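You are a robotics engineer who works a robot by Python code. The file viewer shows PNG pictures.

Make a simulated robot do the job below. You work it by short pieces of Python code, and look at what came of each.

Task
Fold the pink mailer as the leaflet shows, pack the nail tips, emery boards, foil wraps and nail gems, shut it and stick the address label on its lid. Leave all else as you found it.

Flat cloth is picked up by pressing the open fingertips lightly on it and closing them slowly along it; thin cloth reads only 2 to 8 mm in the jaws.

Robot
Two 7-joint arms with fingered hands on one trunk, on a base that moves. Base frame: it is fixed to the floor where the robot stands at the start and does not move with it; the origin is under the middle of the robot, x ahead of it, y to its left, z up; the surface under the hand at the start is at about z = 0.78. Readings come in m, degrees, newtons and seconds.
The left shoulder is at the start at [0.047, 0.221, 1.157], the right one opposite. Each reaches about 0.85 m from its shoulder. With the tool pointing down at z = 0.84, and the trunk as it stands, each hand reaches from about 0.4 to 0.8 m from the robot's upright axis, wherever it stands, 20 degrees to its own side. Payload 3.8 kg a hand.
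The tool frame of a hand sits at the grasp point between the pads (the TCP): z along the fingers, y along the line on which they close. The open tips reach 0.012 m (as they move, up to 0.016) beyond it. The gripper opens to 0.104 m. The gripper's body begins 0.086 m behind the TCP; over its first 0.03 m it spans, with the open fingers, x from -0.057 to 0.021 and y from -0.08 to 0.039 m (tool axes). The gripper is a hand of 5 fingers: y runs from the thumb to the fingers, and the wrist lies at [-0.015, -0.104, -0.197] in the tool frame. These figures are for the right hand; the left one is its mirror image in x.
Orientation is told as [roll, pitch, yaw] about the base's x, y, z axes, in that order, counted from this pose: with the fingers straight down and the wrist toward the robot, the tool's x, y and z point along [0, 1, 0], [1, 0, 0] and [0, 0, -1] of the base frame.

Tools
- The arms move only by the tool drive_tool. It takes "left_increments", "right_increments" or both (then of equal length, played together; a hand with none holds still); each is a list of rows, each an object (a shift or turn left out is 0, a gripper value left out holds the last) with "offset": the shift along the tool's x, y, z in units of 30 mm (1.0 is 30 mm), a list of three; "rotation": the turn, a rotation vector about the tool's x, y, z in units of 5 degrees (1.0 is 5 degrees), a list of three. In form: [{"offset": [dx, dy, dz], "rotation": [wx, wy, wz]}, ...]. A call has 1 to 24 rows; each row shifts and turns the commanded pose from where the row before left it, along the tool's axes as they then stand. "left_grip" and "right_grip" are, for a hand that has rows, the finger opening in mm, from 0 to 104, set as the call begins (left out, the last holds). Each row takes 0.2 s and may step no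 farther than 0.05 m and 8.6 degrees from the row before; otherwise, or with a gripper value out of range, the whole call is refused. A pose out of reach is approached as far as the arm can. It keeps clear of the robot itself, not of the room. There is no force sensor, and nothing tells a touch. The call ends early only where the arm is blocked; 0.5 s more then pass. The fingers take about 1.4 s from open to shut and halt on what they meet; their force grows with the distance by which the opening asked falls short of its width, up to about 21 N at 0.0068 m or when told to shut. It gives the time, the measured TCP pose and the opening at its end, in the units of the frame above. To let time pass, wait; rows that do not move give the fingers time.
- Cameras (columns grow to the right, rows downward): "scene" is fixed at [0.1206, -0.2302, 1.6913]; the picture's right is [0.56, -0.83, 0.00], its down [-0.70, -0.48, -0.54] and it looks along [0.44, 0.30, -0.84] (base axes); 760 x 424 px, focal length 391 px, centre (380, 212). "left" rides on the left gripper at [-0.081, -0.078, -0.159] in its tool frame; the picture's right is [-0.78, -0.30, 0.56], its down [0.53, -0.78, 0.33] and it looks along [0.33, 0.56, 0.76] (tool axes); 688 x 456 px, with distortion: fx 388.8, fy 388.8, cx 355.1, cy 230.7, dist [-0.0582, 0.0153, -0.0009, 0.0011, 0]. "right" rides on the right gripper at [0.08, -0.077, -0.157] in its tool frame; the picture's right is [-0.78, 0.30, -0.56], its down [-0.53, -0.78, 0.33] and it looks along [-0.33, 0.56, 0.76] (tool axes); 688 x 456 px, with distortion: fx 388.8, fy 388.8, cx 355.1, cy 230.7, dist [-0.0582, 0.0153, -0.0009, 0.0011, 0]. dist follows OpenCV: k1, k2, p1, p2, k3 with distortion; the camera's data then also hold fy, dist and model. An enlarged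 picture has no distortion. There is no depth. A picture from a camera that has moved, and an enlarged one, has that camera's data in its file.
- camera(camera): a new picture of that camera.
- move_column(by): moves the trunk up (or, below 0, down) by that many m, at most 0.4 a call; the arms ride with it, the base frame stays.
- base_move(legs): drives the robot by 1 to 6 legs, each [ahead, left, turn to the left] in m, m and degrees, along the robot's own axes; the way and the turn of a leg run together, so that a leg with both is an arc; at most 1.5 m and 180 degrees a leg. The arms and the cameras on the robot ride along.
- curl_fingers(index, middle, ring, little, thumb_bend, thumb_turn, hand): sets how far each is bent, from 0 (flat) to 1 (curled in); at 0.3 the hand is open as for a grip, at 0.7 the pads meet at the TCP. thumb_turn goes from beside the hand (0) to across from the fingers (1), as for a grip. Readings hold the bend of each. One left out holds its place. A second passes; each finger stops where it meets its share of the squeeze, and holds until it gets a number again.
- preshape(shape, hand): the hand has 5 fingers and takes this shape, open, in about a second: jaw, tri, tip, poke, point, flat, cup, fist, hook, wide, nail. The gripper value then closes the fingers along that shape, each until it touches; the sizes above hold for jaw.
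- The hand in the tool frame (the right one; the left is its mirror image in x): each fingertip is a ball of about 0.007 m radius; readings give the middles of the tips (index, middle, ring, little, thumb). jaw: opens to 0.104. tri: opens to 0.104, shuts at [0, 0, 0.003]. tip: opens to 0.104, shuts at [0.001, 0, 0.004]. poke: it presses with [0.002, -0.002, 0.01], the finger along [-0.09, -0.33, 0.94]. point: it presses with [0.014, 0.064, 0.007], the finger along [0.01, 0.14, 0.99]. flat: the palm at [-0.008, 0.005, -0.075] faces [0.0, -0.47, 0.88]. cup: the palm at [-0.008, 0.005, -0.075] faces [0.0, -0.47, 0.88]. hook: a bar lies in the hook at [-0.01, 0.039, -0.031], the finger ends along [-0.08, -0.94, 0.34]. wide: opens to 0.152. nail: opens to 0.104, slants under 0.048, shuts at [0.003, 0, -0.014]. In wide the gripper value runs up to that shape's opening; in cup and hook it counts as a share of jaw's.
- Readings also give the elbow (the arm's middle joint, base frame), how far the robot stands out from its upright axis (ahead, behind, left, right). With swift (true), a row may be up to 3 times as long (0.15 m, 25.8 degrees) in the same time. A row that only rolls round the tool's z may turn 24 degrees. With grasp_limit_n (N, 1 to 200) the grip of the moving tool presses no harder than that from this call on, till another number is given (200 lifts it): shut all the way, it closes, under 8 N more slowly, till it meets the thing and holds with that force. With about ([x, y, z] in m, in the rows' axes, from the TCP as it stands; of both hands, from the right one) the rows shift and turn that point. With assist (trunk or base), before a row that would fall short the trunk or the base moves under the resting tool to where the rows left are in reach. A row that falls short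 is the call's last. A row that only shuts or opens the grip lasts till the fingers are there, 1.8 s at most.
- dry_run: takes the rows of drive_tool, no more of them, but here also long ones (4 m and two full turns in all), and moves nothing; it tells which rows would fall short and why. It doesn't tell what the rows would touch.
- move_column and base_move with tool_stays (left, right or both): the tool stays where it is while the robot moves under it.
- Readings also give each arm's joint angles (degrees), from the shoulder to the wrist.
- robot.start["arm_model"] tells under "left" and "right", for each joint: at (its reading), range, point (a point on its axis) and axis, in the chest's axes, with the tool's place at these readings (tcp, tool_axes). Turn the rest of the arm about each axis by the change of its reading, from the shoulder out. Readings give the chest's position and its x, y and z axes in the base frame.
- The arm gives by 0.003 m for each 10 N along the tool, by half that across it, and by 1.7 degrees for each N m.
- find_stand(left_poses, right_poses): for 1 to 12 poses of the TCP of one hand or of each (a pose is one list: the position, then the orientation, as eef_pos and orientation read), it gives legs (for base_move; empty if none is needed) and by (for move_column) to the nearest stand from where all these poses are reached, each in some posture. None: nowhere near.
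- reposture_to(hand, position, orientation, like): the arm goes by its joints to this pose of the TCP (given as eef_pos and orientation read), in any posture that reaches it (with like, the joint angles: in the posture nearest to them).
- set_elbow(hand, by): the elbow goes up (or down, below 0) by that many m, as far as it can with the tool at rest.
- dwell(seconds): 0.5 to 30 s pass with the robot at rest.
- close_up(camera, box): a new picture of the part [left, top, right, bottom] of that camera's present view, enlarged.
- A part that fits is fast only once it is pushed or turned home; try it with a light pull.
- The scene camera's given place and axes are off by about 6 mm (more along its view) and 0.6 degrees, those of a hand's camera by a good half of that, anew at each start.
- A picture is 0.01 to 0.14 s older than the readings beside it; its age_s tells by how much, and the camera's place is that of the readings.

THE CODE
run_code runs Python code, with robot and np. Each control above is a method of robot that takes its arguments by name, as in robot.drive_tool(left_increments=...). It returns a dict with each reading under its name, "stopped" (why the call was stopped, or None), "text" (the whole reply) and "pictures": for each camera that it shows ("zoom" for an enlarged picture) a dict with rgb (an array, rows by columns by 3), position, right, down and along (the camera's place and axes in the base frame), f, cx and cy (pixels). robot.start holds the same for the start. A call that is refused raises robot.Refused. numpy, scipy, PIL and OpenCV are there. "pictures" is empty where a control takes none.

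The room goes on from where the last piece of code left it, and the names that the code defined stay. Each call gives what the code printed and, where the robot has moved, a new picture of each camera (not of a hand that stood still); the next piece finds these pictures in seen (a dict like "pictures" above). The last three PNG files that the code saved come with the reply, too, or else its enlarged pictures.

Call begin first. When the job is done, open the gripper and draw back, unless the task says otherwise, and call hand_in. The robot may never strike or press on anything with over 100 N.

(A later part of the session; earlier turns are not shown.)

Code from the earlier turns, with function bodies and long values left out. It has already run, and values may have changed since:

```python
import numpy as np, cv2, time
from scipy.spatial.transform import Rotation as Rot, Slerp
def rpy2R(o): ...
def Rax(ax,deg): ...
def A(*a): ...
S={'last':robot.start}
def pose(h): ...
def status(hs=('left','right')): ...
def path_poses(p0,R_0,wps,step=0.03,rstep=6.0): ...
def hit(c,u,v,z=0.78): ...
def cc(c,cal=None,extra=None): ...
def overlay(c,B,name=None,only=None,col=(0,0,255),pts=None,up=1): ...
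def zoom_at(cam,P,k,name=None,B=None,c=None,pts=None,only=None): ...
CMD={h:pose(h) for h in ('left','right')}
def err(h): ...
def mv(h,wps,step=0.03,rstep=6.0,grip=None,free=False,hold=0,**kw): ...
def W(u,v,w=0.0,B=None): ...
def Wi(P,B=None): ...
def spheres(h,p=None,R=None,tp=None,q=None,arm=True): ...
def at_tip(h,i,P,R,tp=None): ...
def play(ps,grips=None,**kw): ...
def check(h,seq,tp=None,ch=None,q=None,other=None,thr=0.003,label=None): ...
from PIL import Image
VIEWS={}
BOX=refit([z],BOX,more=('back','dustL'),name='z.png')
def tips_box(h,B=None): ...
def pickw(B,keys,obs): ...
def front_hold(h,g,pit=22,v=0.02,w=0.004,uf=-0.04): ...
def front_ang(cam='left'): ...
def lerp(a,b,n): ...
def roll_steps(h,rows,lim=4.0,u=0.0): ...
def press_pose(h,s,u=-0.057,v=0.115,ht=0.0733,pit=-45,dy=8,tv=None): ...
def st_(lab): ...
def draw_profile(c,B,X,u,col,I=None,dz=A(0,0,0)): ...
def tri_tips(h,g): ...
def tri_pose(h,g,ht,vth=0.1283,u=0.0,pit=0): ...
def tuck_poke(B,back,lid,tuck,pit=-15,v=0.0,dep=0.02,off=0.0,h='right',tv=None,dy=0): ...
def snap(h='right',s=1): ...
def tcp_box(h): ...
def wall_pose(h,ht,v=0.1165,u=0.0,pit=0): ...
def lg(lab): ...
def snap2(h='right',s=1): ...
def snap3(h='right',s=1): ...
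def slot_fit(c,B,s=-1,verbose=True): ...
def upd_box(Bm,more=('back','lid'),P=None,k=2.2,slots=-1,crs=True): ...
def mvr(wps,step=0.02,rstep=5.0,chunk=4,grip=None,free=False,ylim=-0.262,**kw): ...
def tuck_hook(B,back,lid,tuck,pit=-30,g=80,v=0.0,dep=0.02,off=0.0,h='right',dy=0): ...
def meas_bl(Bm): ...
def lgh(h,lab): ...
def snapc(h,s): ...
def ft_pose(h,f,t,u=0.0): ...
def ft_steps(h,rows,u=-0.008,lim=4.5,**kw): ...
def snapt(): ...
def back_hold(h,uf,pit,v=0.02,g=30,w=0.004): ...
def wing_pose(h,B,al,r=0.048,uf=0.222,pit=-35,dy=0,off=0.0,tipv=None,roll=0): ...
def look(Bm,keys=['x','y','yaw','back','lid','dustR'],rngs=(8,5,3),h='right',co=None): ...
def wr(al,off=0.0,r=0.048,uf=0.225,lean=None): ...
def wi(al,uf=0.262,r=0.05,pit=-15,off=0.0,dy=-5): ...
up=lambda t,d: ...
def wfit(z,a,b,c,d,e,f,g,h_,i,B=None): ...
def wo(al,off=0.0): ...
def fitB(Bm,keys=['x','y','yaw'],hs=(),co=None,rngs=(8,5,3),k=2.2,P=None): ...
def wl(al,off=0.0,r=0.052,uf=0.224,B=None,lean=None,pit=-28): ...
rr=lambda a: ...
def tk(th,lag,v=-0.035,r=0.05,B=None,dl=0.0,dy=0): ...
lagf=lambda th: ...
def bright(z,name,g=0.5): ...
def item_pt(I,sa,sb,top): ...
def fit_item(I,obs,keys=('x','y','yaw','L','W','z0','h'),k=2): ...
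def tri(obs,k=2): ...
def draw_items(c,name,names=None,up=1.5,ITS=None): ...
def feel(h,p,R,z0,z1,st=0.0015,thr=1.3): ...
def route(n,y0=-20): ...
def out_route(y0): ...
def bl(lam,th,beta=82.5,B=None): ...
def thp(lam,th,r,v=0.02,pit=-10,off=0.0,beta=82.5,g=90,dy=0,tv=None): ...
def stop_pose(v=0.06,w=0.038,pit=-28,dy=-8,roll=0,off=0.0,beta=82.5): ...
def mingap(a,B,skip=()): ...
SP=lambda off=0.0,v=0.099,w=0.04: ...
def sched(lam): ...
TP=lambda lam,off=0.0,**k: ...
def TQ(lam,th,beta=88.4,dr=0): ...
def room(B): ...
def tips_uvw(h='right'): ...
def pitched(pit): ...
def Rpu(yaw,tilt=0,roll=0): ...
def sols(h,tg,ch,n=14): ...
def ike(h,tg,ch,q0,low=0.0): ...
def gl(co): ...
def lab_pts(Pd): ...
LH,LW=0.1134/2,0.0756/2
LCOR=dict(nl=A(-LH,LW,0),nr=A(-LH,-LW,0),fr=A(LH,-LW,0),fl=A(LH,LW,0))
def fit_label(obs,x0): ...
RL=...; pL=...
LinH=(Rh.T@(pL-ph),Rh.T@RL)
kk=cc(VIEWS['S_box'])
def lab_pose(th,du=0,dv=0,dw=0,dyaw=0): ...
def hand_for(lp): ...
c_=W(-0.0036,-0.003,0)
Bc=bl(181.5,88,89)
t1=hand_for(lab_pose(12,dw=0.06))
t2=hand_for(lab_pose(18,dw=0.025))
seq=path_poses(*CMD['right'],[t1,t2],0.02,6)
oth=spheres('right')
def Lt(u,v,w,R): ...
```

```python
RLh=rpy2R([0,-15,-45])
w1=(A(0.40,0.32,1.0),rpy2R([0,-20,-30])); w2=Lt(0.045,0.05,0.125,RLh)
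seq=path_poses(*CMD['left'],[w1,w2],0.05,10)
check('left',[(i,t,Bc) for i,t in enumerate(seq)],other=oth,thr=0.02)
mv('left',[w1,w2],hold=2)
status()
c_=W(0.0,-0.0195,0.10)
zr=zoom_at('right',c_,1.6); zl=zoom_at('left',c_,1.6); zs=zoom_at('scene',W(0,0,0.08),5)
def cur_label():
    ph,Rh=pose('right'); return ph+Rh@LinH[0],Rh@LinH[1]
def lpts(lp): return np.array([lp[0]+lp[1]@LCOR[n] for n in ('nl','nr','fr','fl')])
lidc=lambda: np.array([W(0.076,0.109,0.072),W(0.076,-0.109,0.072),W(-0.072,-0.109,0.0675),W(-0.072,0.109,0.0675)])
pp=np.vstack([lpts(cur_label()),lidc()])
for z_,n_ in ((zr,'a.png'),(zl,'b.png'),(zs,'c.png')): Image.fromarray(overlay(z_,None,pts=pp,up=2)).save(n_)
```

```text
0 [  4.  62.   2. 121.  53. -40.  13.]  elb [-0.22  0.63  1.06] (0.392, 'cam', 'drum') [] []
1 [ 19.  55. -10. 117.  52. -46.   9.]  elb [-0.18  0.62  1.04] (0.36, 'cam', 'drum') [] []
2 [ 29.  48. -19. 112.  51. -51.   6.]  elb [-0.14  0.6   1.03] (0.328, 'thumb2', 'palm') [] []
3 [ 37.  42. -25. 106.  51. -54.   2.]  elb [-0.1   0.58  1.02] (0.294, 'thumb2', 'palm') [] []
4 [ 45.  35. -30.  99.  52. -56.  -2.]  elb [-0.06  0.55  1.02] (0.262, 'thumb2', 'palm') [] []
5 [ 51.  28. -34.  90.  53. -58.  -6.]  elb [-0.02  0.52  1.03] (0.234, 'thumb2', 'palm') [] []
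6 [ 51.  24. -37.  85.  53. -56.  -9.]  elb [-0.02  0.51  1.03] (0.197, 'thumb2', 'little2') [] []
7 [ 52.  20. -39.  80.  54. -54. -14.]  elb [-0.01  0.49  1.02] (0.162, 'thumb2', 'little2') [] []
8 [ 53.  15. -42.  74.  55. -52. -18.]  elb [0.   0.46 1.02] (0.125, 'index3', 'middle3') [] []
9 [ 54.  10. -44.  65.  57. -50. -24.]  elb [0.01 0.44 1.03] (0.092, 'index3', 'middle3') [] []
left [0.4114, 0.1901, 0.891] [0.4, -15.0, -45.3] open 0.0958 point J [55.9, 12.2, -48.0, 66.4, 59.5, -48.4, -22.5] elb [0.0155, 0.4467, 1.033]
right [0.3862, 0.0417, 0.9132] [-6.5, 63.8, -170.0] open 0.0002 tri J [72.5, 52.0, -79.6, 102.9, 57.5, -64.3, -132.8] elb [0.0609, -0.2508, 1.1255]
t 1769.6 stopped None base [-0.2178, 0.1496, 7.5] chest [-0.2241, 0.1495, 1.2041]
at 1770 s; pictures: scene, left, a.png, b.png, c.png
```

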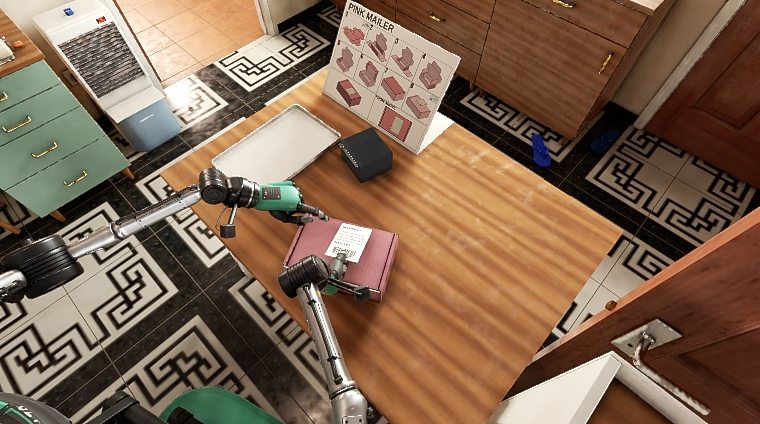

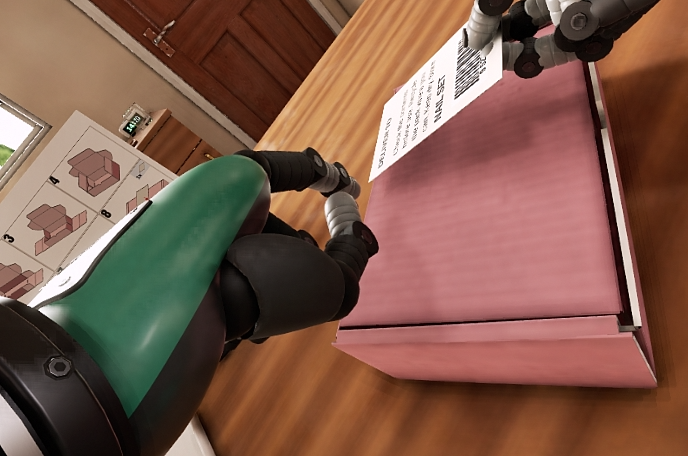

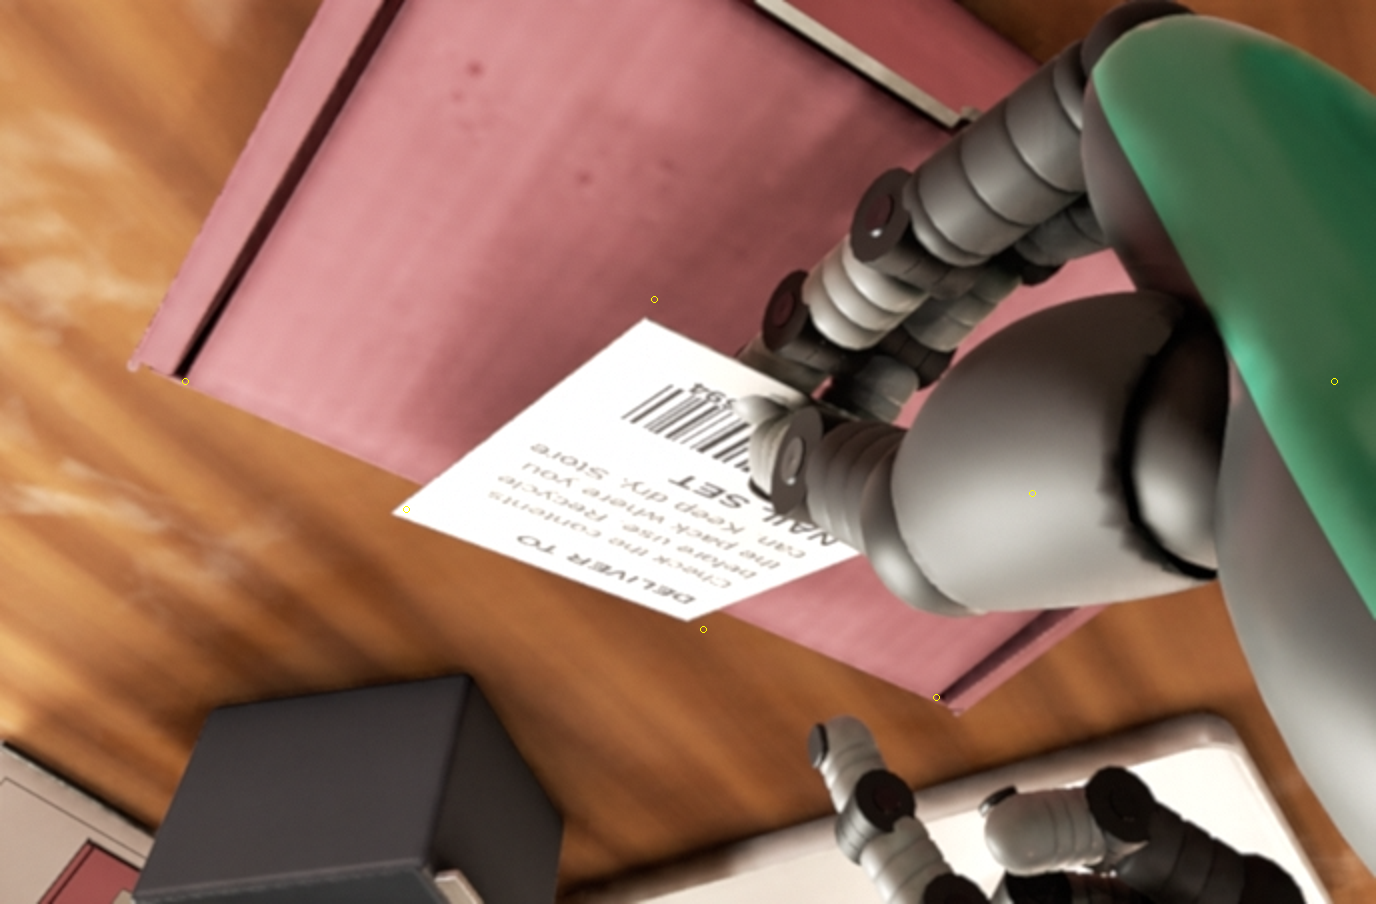

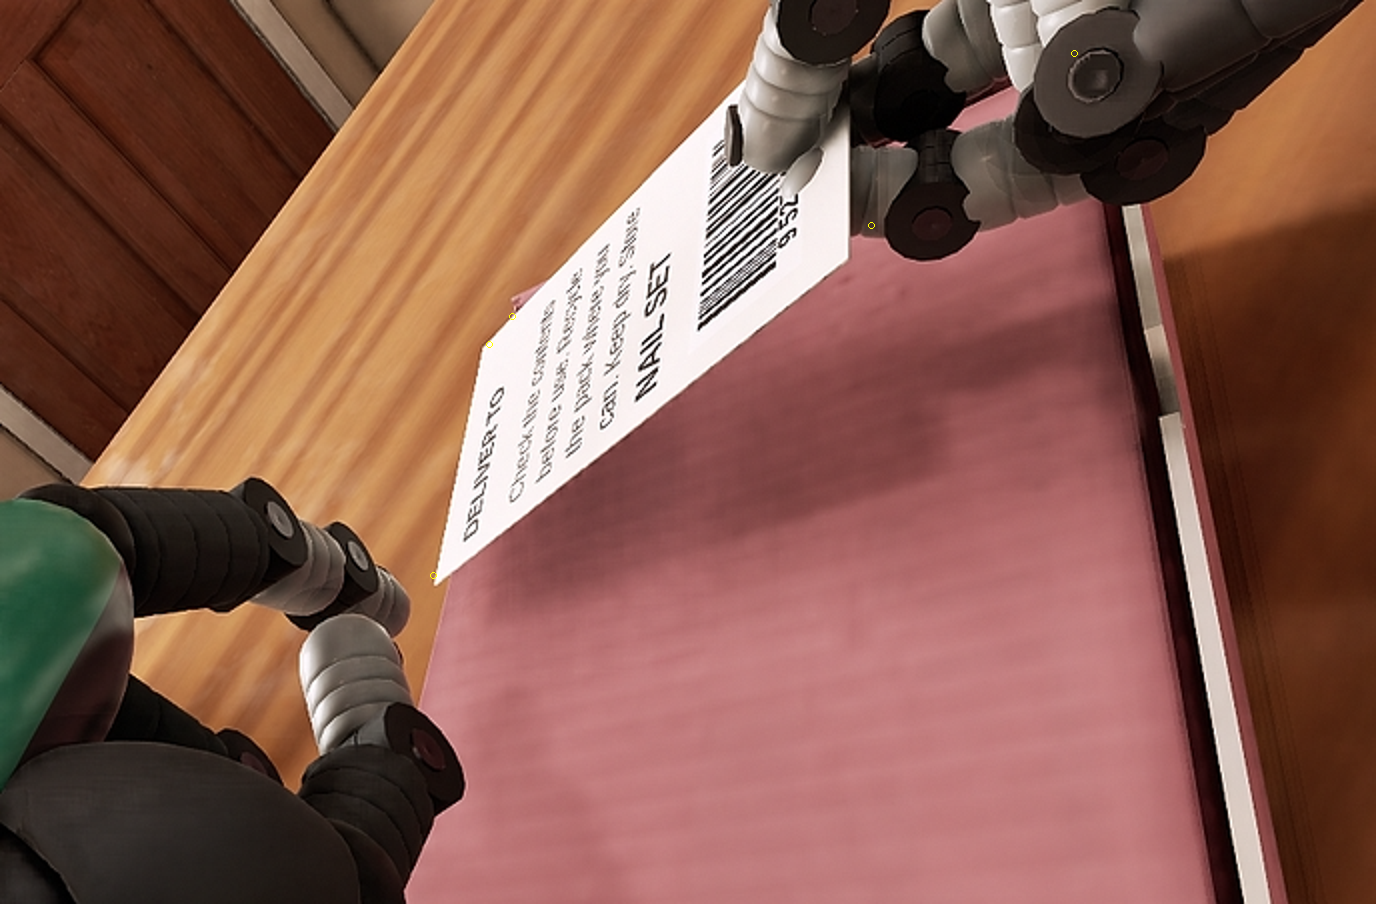

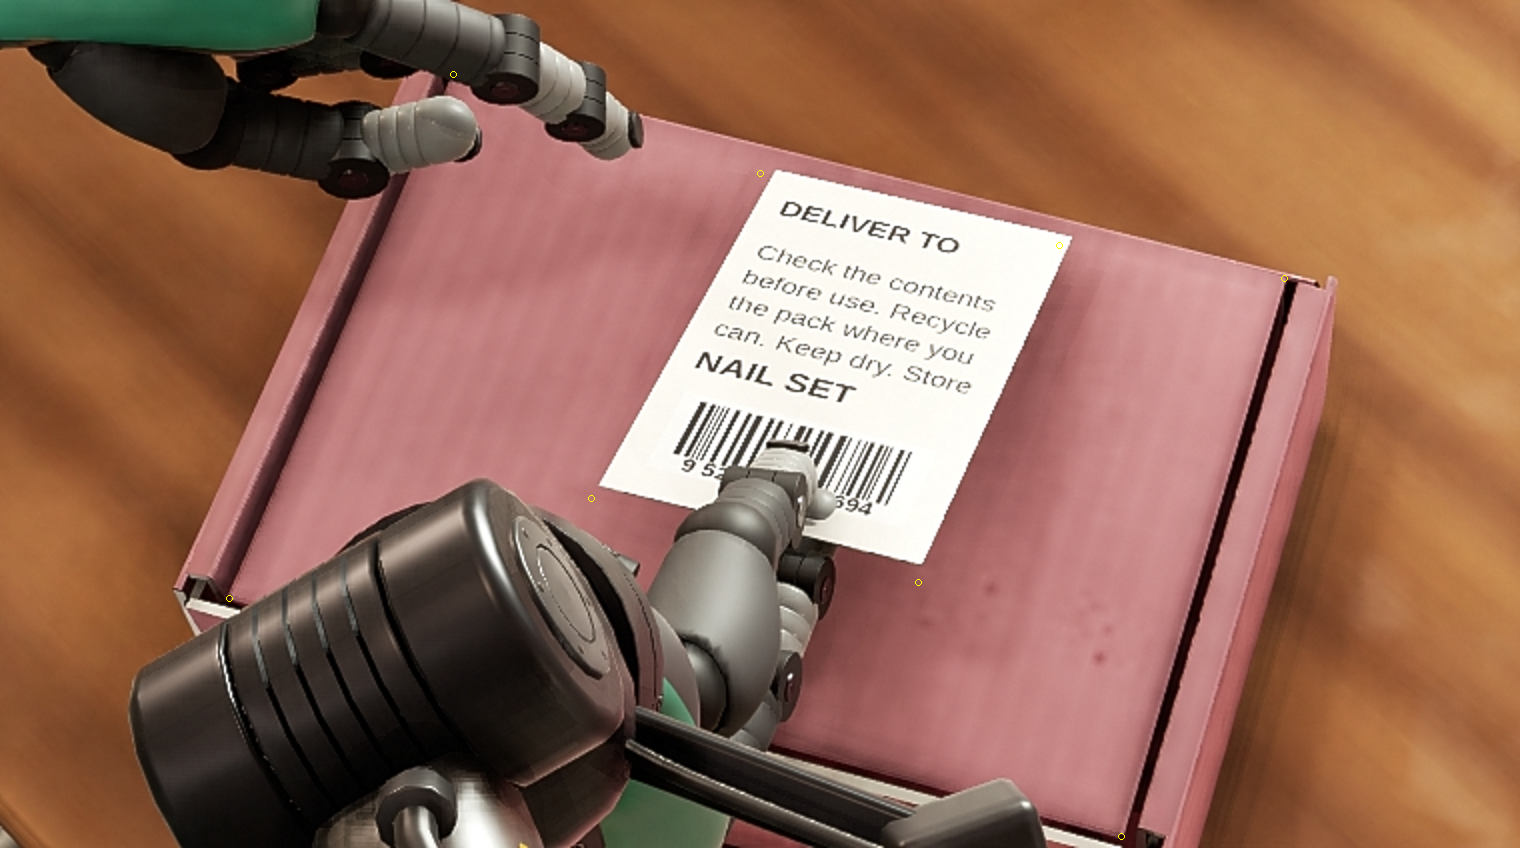

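```python
def refit(obs):
    global LinH,pL,RL
    lp=cur_label()
    pL,RL=fit_label(obs,np.r_[lp[0],Rot.from_matrix(lp[1]).as_rotvec()])
    ph,Rh=pose('right'); LinH=(Rh.T@(pL-ph),Rh.T@RL); print('in hand',LinH[0].round(4),LinH[1].round(3).tolist())
    for i in (0,1,4): print('tip',i,(RL.T@(ph+Rh@A(S['last']['right_fingertips'][i])-pL)).round(4))
    for n,q in zip(('nl','nr','fr','fl'),lpts((pL,RL))): print(n,Wi(q).round(4))
refit([(zr,dict(nr=(645,318),fr=(392,514),fl=(687,621))),(zl,dict(nl=(848,259),fl=(435,586),fr=(483,346))),(zs,dict(nl=(598,486),nr=(922,565),fr=(1072,237),fl=(776,169)))])
print(S['last']['right_fingertips'],S['last']['right_opening'])
for n,a_,b_ in [('BR',(183,379),(1285,279))]:
    q,res=tri([(zr,a_),(zs,b_)]); print(n,Wi(q).round(4),res)
```

```text
label [0.432  0.059  0.8959] rpy [-3.1 18.4 17.4] res 1.6
in hand [-0.0033 -0.0057  0.0516] [[-0.011, -0.994, -0.111], [-0.132, 0.111, -0.985], [0.991, 0.004, -0.133]]
tip 0 [-0.0484 -0.0105 -0.004 ]
tip 1 [-0.0494  0.0071 -0.004 ]
tip 4 [-0.0485 -0.0029  0.007 ]
nl [-0.0472  0.0187  0.1283]
nr [-0.0479 -0.0568  0.1323]
fr [ 0.0597 -0.0595  0.0965]
fl [0.0603 0.016  0.0925]
[[0.0081, 0.0034, 0.0041], [-0.0094, 0.0055, 0.0031], [-0.025, -0.0039, -0.0669], [-0.0367, -0.0055, -0.0703], [-0.0007, -0.0065, 0.0025]] 0.0002
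BR [ 0.0756 -0.1095  0.0722] [0.4 0.4 0.6 0.3]
at 1770 s; pictures: none, as the robot has not moved
```

```python
tR=hand_for(lab_pose(17,du=-0.0005,dw=0.0005))
check('right',[('pl',tR,Bc)],thr=0.015)
pr=path_poses(*CMD['right'],[tR],0.005,2)
pl_=path_poses(*CMD['left'],[Lt(0.047,-0.015,0.112,RLh),Lt(0.047,-0.0195,0.089,RLh)],0.014,5)
print(len(pr),len(pl_))
play({'right':pr,'left':pl_})
print(err('right'),err('left'),S['last']['time_s'])
c_=W(0.0,-0.0195,0.085)
zr=zoom_at('right',c_,1.6); zl=zoom_at('left',c_,1.6); zs=zoom_at('scene',W(0,0,0.08),5)
pp=np.vstack([lpts(cur_label()),lidc()])
for z_,n_ in ((zr,'a.png'),(zl,'b.png'),(zs,'c.png')): Image.fromarray(overlay(z_,None,pts=pp,up=2)).save(n_)
```

```text
pl [  69.   53.  -80.  103.   56.  -58. -133.]  elb [ 0.05 -0.26  1.12]  [] ['front:middle2(out) 7', 'lid:middle2(out) 10', 'tuck:middle2(out) 11']
6 7
(array([-0.0153, -0.0276, -0.7326]), array([-0.0234,  0.0951, -0.1318])) (array([ 0.8118,  0.449 , -1.4859]), array([ 0.2073, -0.0659,  0.0516])) 1771.5
at 1771 s; pictures: scene, right, left, a.png, b.png, c.png
```

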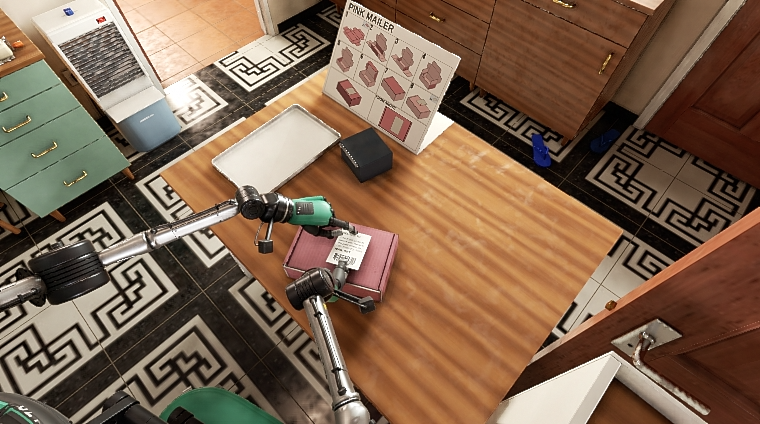

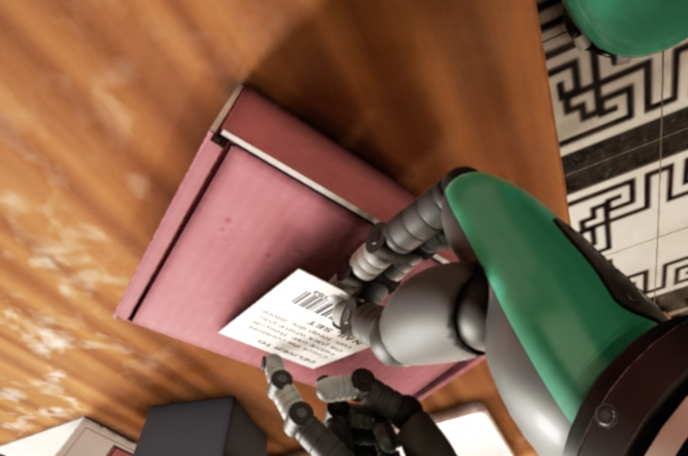

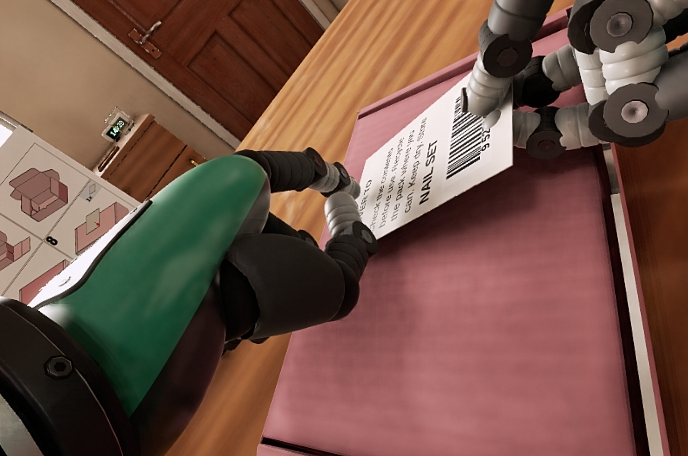

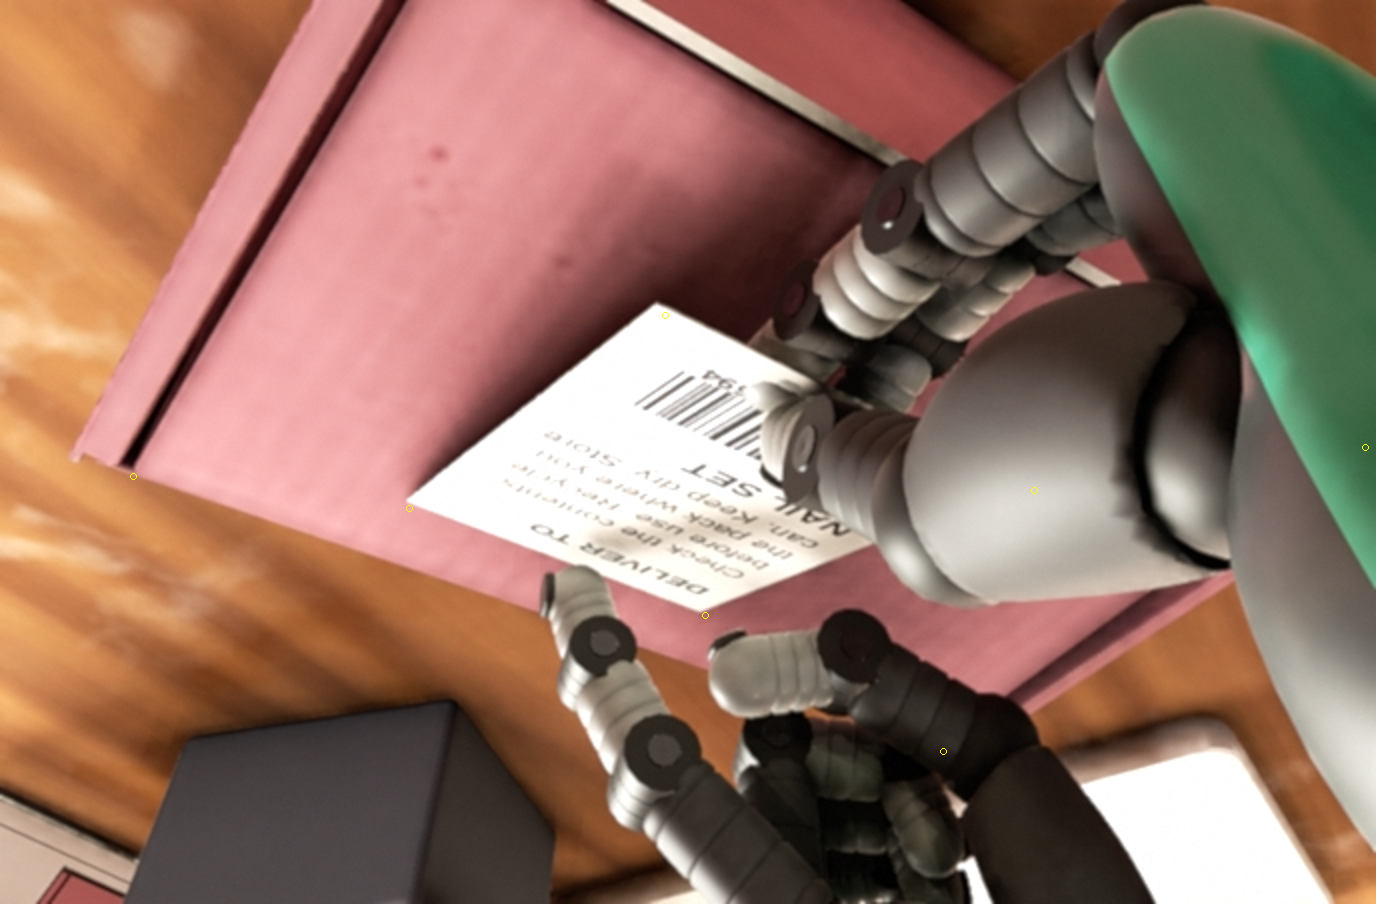

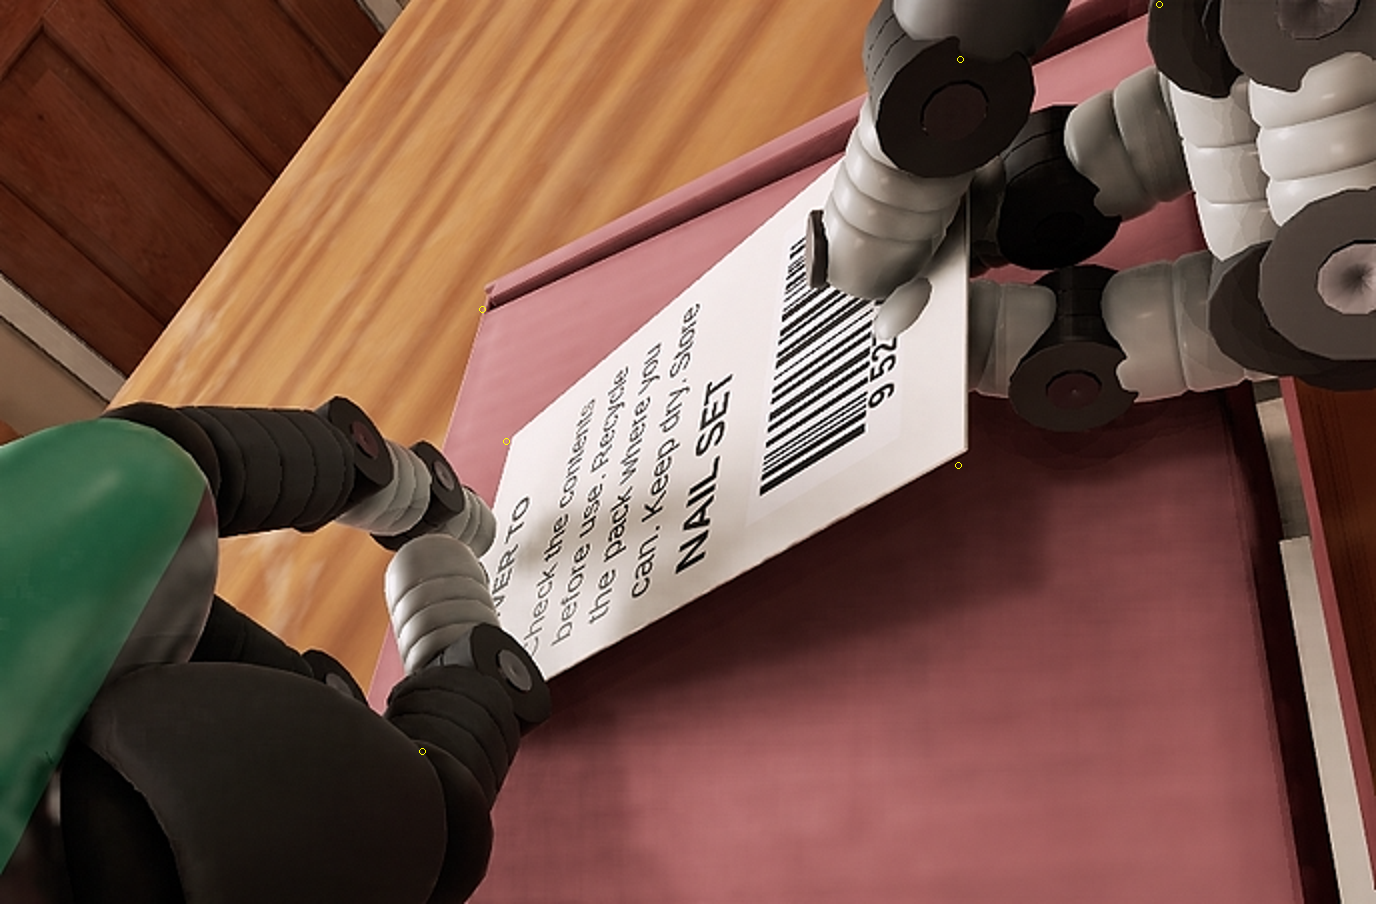

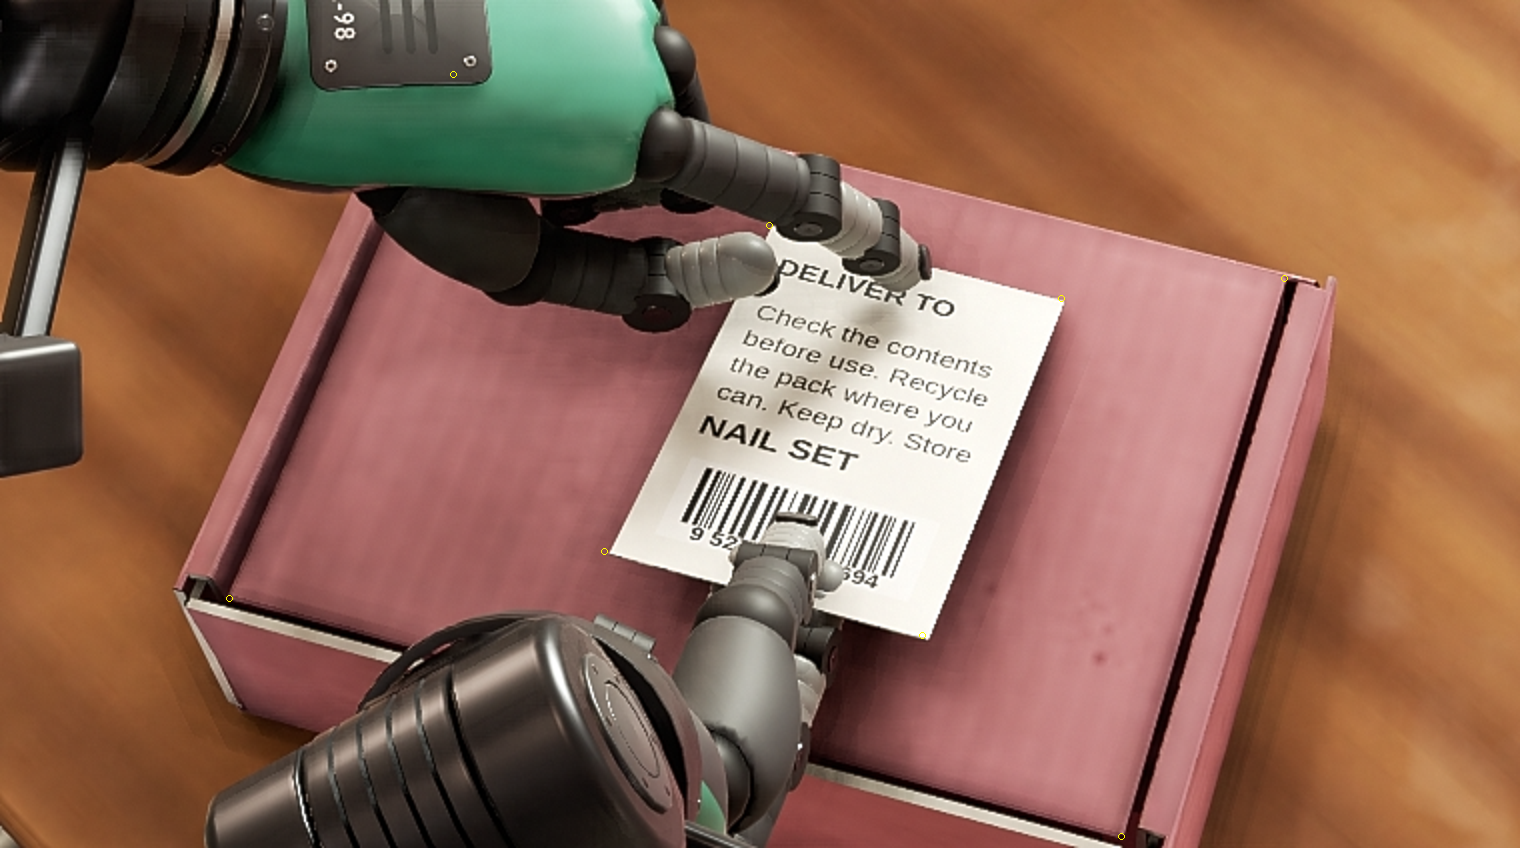

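```python
refit([(zr,dict(nr=(656,303),fr=(407,501),fl=(699,611))),(zl,dict(nl=(966,449),fr=(511,437))),(zs,dict(nl=(608,552),nr=(928,639),fr=(1063,300),fl=(771,227)))])
print(tips_uvw('left')); print(tips_uvw('right'))
ph,Rh=pose('left'); tl=ph+Rh@A(S['last']['left_fingertips'][0]); print('left tip in label',(RL.T@(tl-pL)).round(4))
q,res=tri([(zr,(578,591)),(zs,(902,267)),(zl,(466,526))]); print('seen tip',Wi(q).round(4),(RL.T@(q-pL)).round(4),res)
```

```text
label [0.4276 0.0568 0.8713] rpy [ 0.7 17.1 19.1] res 2.0
in hand [-0.0018 -0.0054  0.0511] [[-0.016, -0.995, -0.1], [-0.132, 0.101, -0.986], [0.991, -0.002, -0.133]]
tip 0 [-0.0477 -0.0091 -0.0036]
tip 1 [-0.0477  0.0098 -0.0044]
tip 4 [-0.0479 -0.0004  0.0056]
nl [-0.0529  0.0165  0.1049]
nr [-0.0529 -0.0591  0.104 ]
fr [ 0.0555 -0.0587  0.0707]
fl [0.0555 0.0169 0.0716]
[[ 0.0479 -0.0194  0.0874]
 [ 0.0328  0.0631  0.1241]
 [ 0.0455  0.0743  0.1295]
 [ 0.0548  0.0806  0.1332]
 [ 0.0274  0.0118  0.1051]]
[[-0.0454 -0.0303  0.0983]
 [-0.0455 -0.0114  0.0977]
 [-0.1055  0.0019  0.1382]
 [-0.1073  0.0134  0.1422]
 [-0.0428 -0.0217  0.1073]]
left tip in label [0.0447 0.0018 0.0133]
seen tip [ 0.046  -0.0206  0.0847] [0.0436 0.0005 0.0101] [-0.5  1.2  0.4  1.8 -0.2  0.7]
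at 1771 s; pictures: none, as the robot has not moved
```

```python
p_,R_=CMD['left']
mv('left',(p_+RL@A(0.003,-0.001,-0.0048),R_),step=0.003,hold=1)
ph,Rh=pose('left'); tl=ph+Rh@A(S['last']['left_fingertips'][0]); print('left tip in label',(RL.T@(tl-pL)).round(4),err('left'),S['last']['left_fingertips'][0])
def looks(kr=4,kl=4):
    global zr,zl,zs
    zr=zoom_at('right',W(0.04,-0.0195,0.08),kr); zl=zoom_at('left',W(0.03,-0.0195,0.08),kl); zs=zoom_at('scene',W(0,0,0.08),5)
    pp=np.vstack([lpts((pL,RL)),lidc()])
    for z_,n_ in ((zr,'a.png'),(zl,'b.png'),(zs,'c.png')): Image.fromarray(overlay(z_,None,pts=pp,up=2)).save(n_)
looks()
```

```text
left tip in label [0.0473 0.0005 0.0083] (array([ 0.5303,  0.0642, -1.5051]), array([ 0.2073, -0.0659,  0.0516])) [-0.0136, 0.0619, -0.0002]
at 1772 s; pictures: scene, left, a.png, b.png, c.png
```

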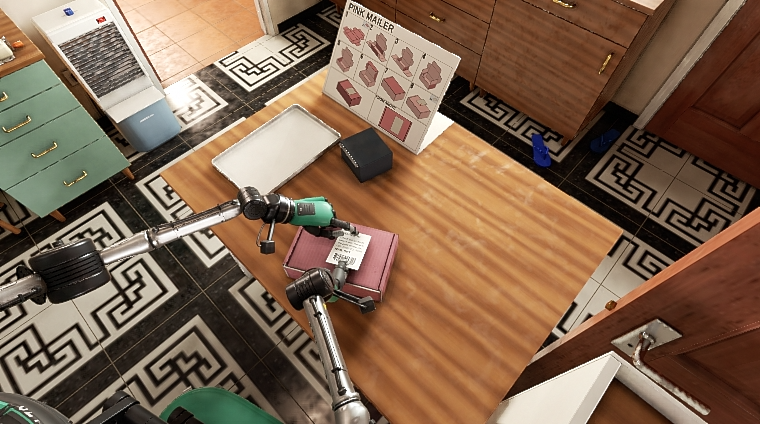

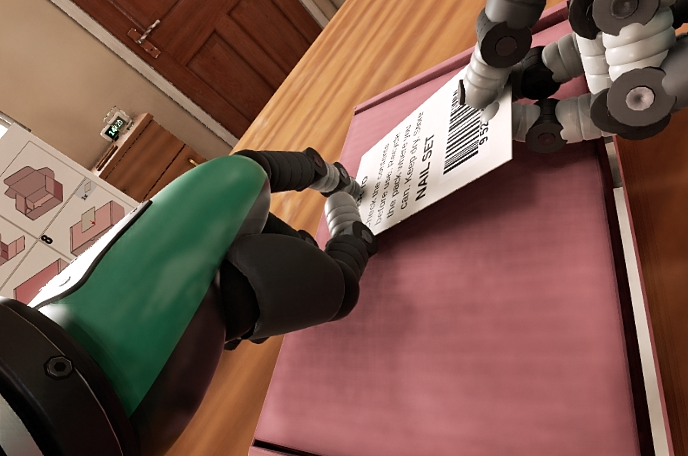

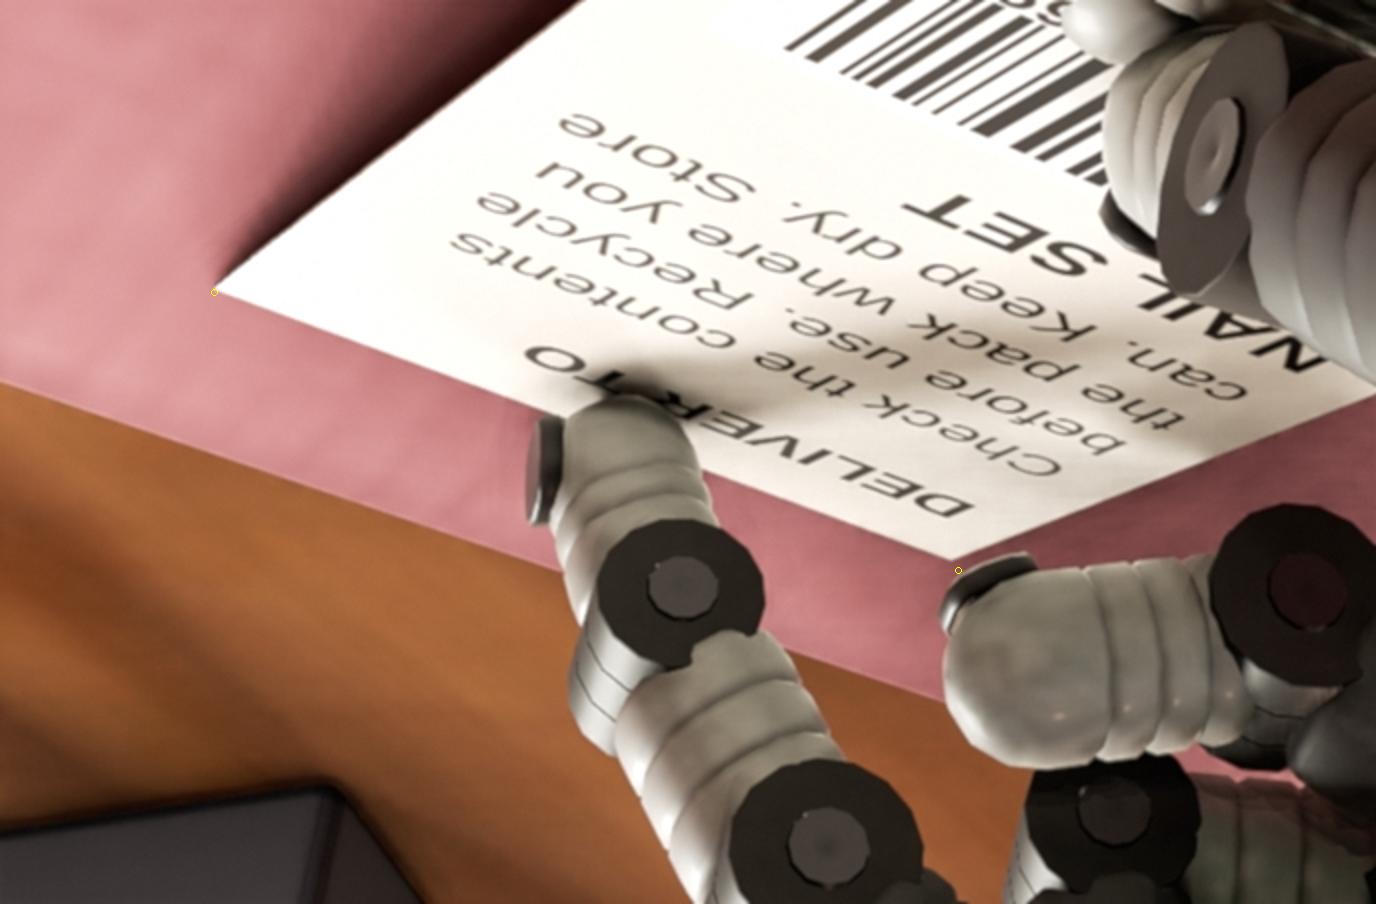

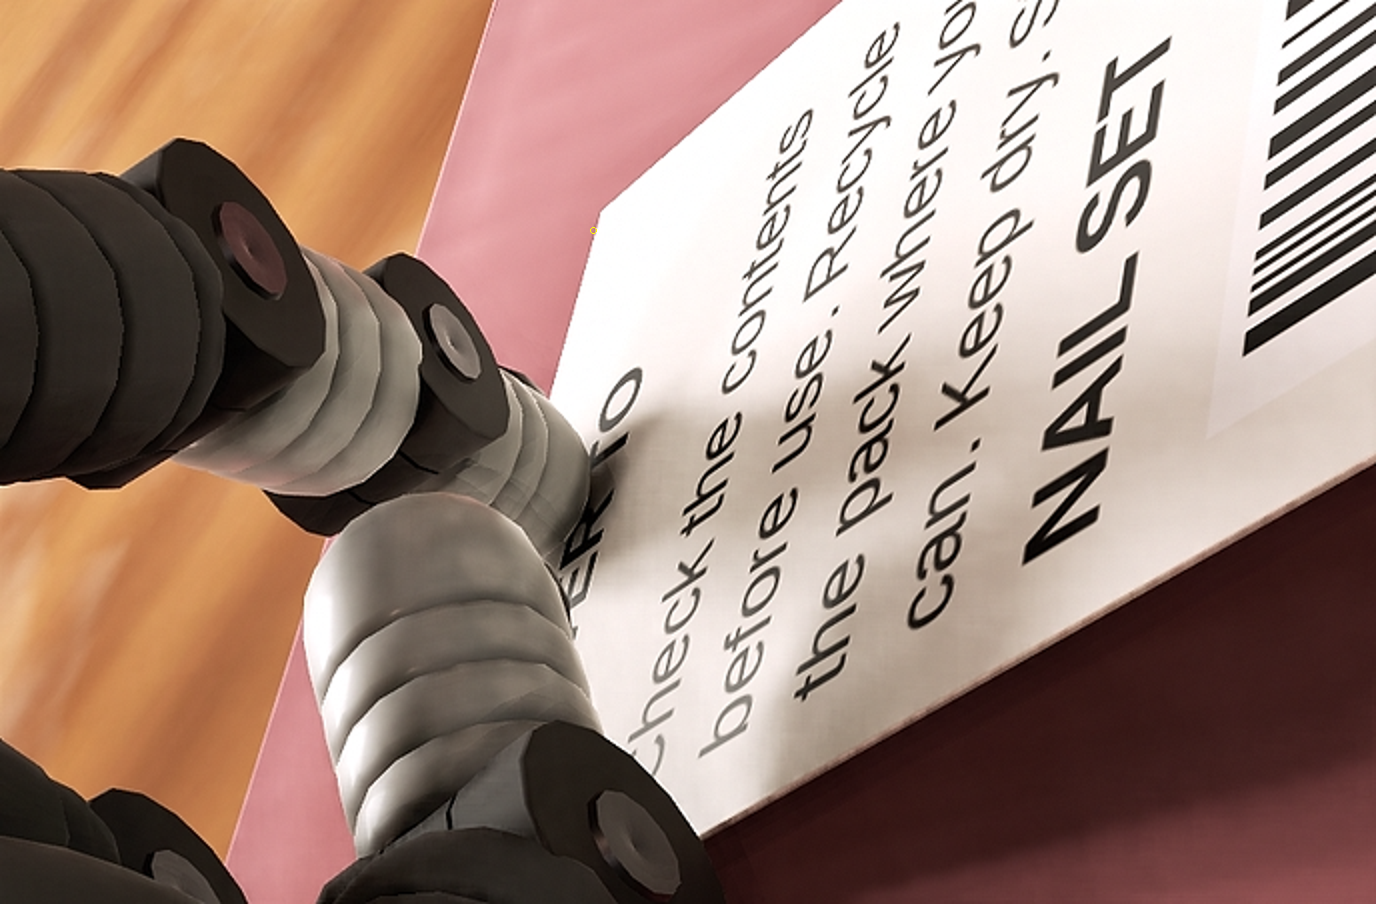

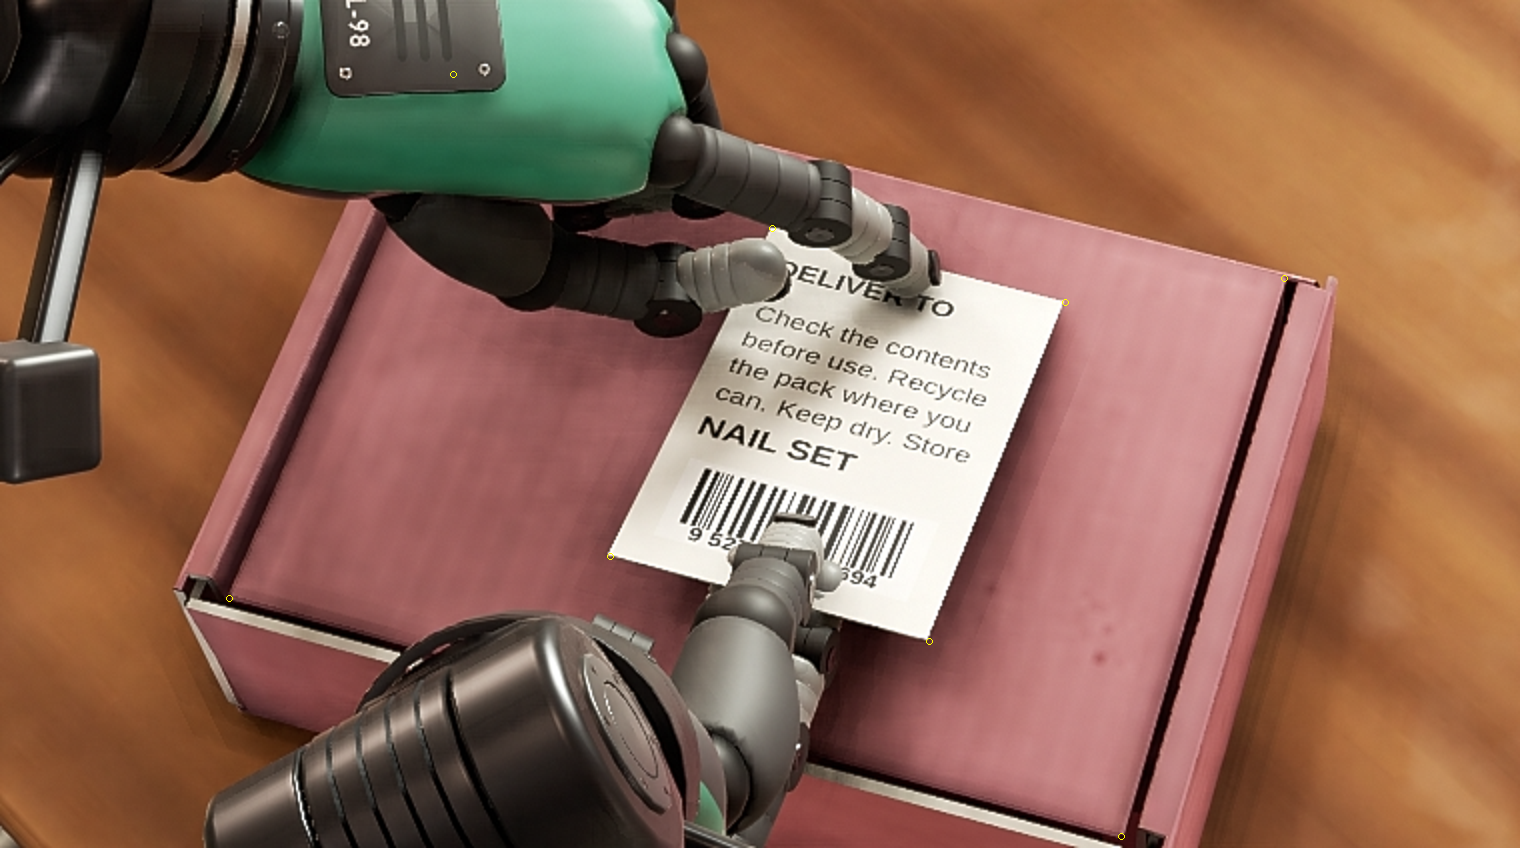

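```python
p_,R_=CMD['left']
mv('left',(p_+A(0,0,-0.0027),R_),step=0.0015,hold=1)
ph,Rh=pose('left'); tl=ph+Rh@A(S['last']['left_fingertips'][0]); print('left tip in label',(RL.T@(tl-pL)).round(4),err('left'),S['last']['left_fingertips'][0])
zr=zoom_at('right',W(0.04,-0.0195,0.08),4); Image.fromarray(overlay(zr,None,pts=lpts((pL,RL)),up=2)).save('d.png')
p_,R_=CMD['right']
play({'right':[(p_+A(0,0,0.0007*i),R_) for i in (1,2,3,3,3)]},{'right':8})
print(S['last']['right_fingertips'],S['last']['right_opening'],err('right'),err('left'))
zl=zoom_at('left',W(-0.01,-0.0195,0.09),1.6); zs=zoom_at('scene',W(0,0,0.08),5)
pp=np.vstack([lpts((pL,RL)),lidc()])
for z_,n_ in ((zl,'b.png'),(zs,'c.png')): Image.fromarray(overlay(z_,None,pts=pp,up=2)).save(n_)
```

```text
left tip in label [ 0.0475 -0.002   0.0092] (array([ 0.4303, -1.1358,  1.1949]), array([ 0.2049, -0.2049,  0.0776])) [-0.0134, 0.0637, -0.0004]
[[0.0091, 0.0115, 0.0033], [-0.0081, 0.0114, 0.0048], [-0.0247, -0.0066, -0.0555], [-0.0373, -0.008, -0.0624], [0.0006, -0.0119, 0.0033]] 0.0069 (array([ 0.1847, -0.6276, -0.6326]), array([-0.0662,  0.0922, -0.3221])) (array([ 0.4303, -1.5358,  1.2949]), array([ 0.1366, -0.1366,  0.0518]))
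at 1775 s; pictures: scene, right, d.png, b.png, c.png
```

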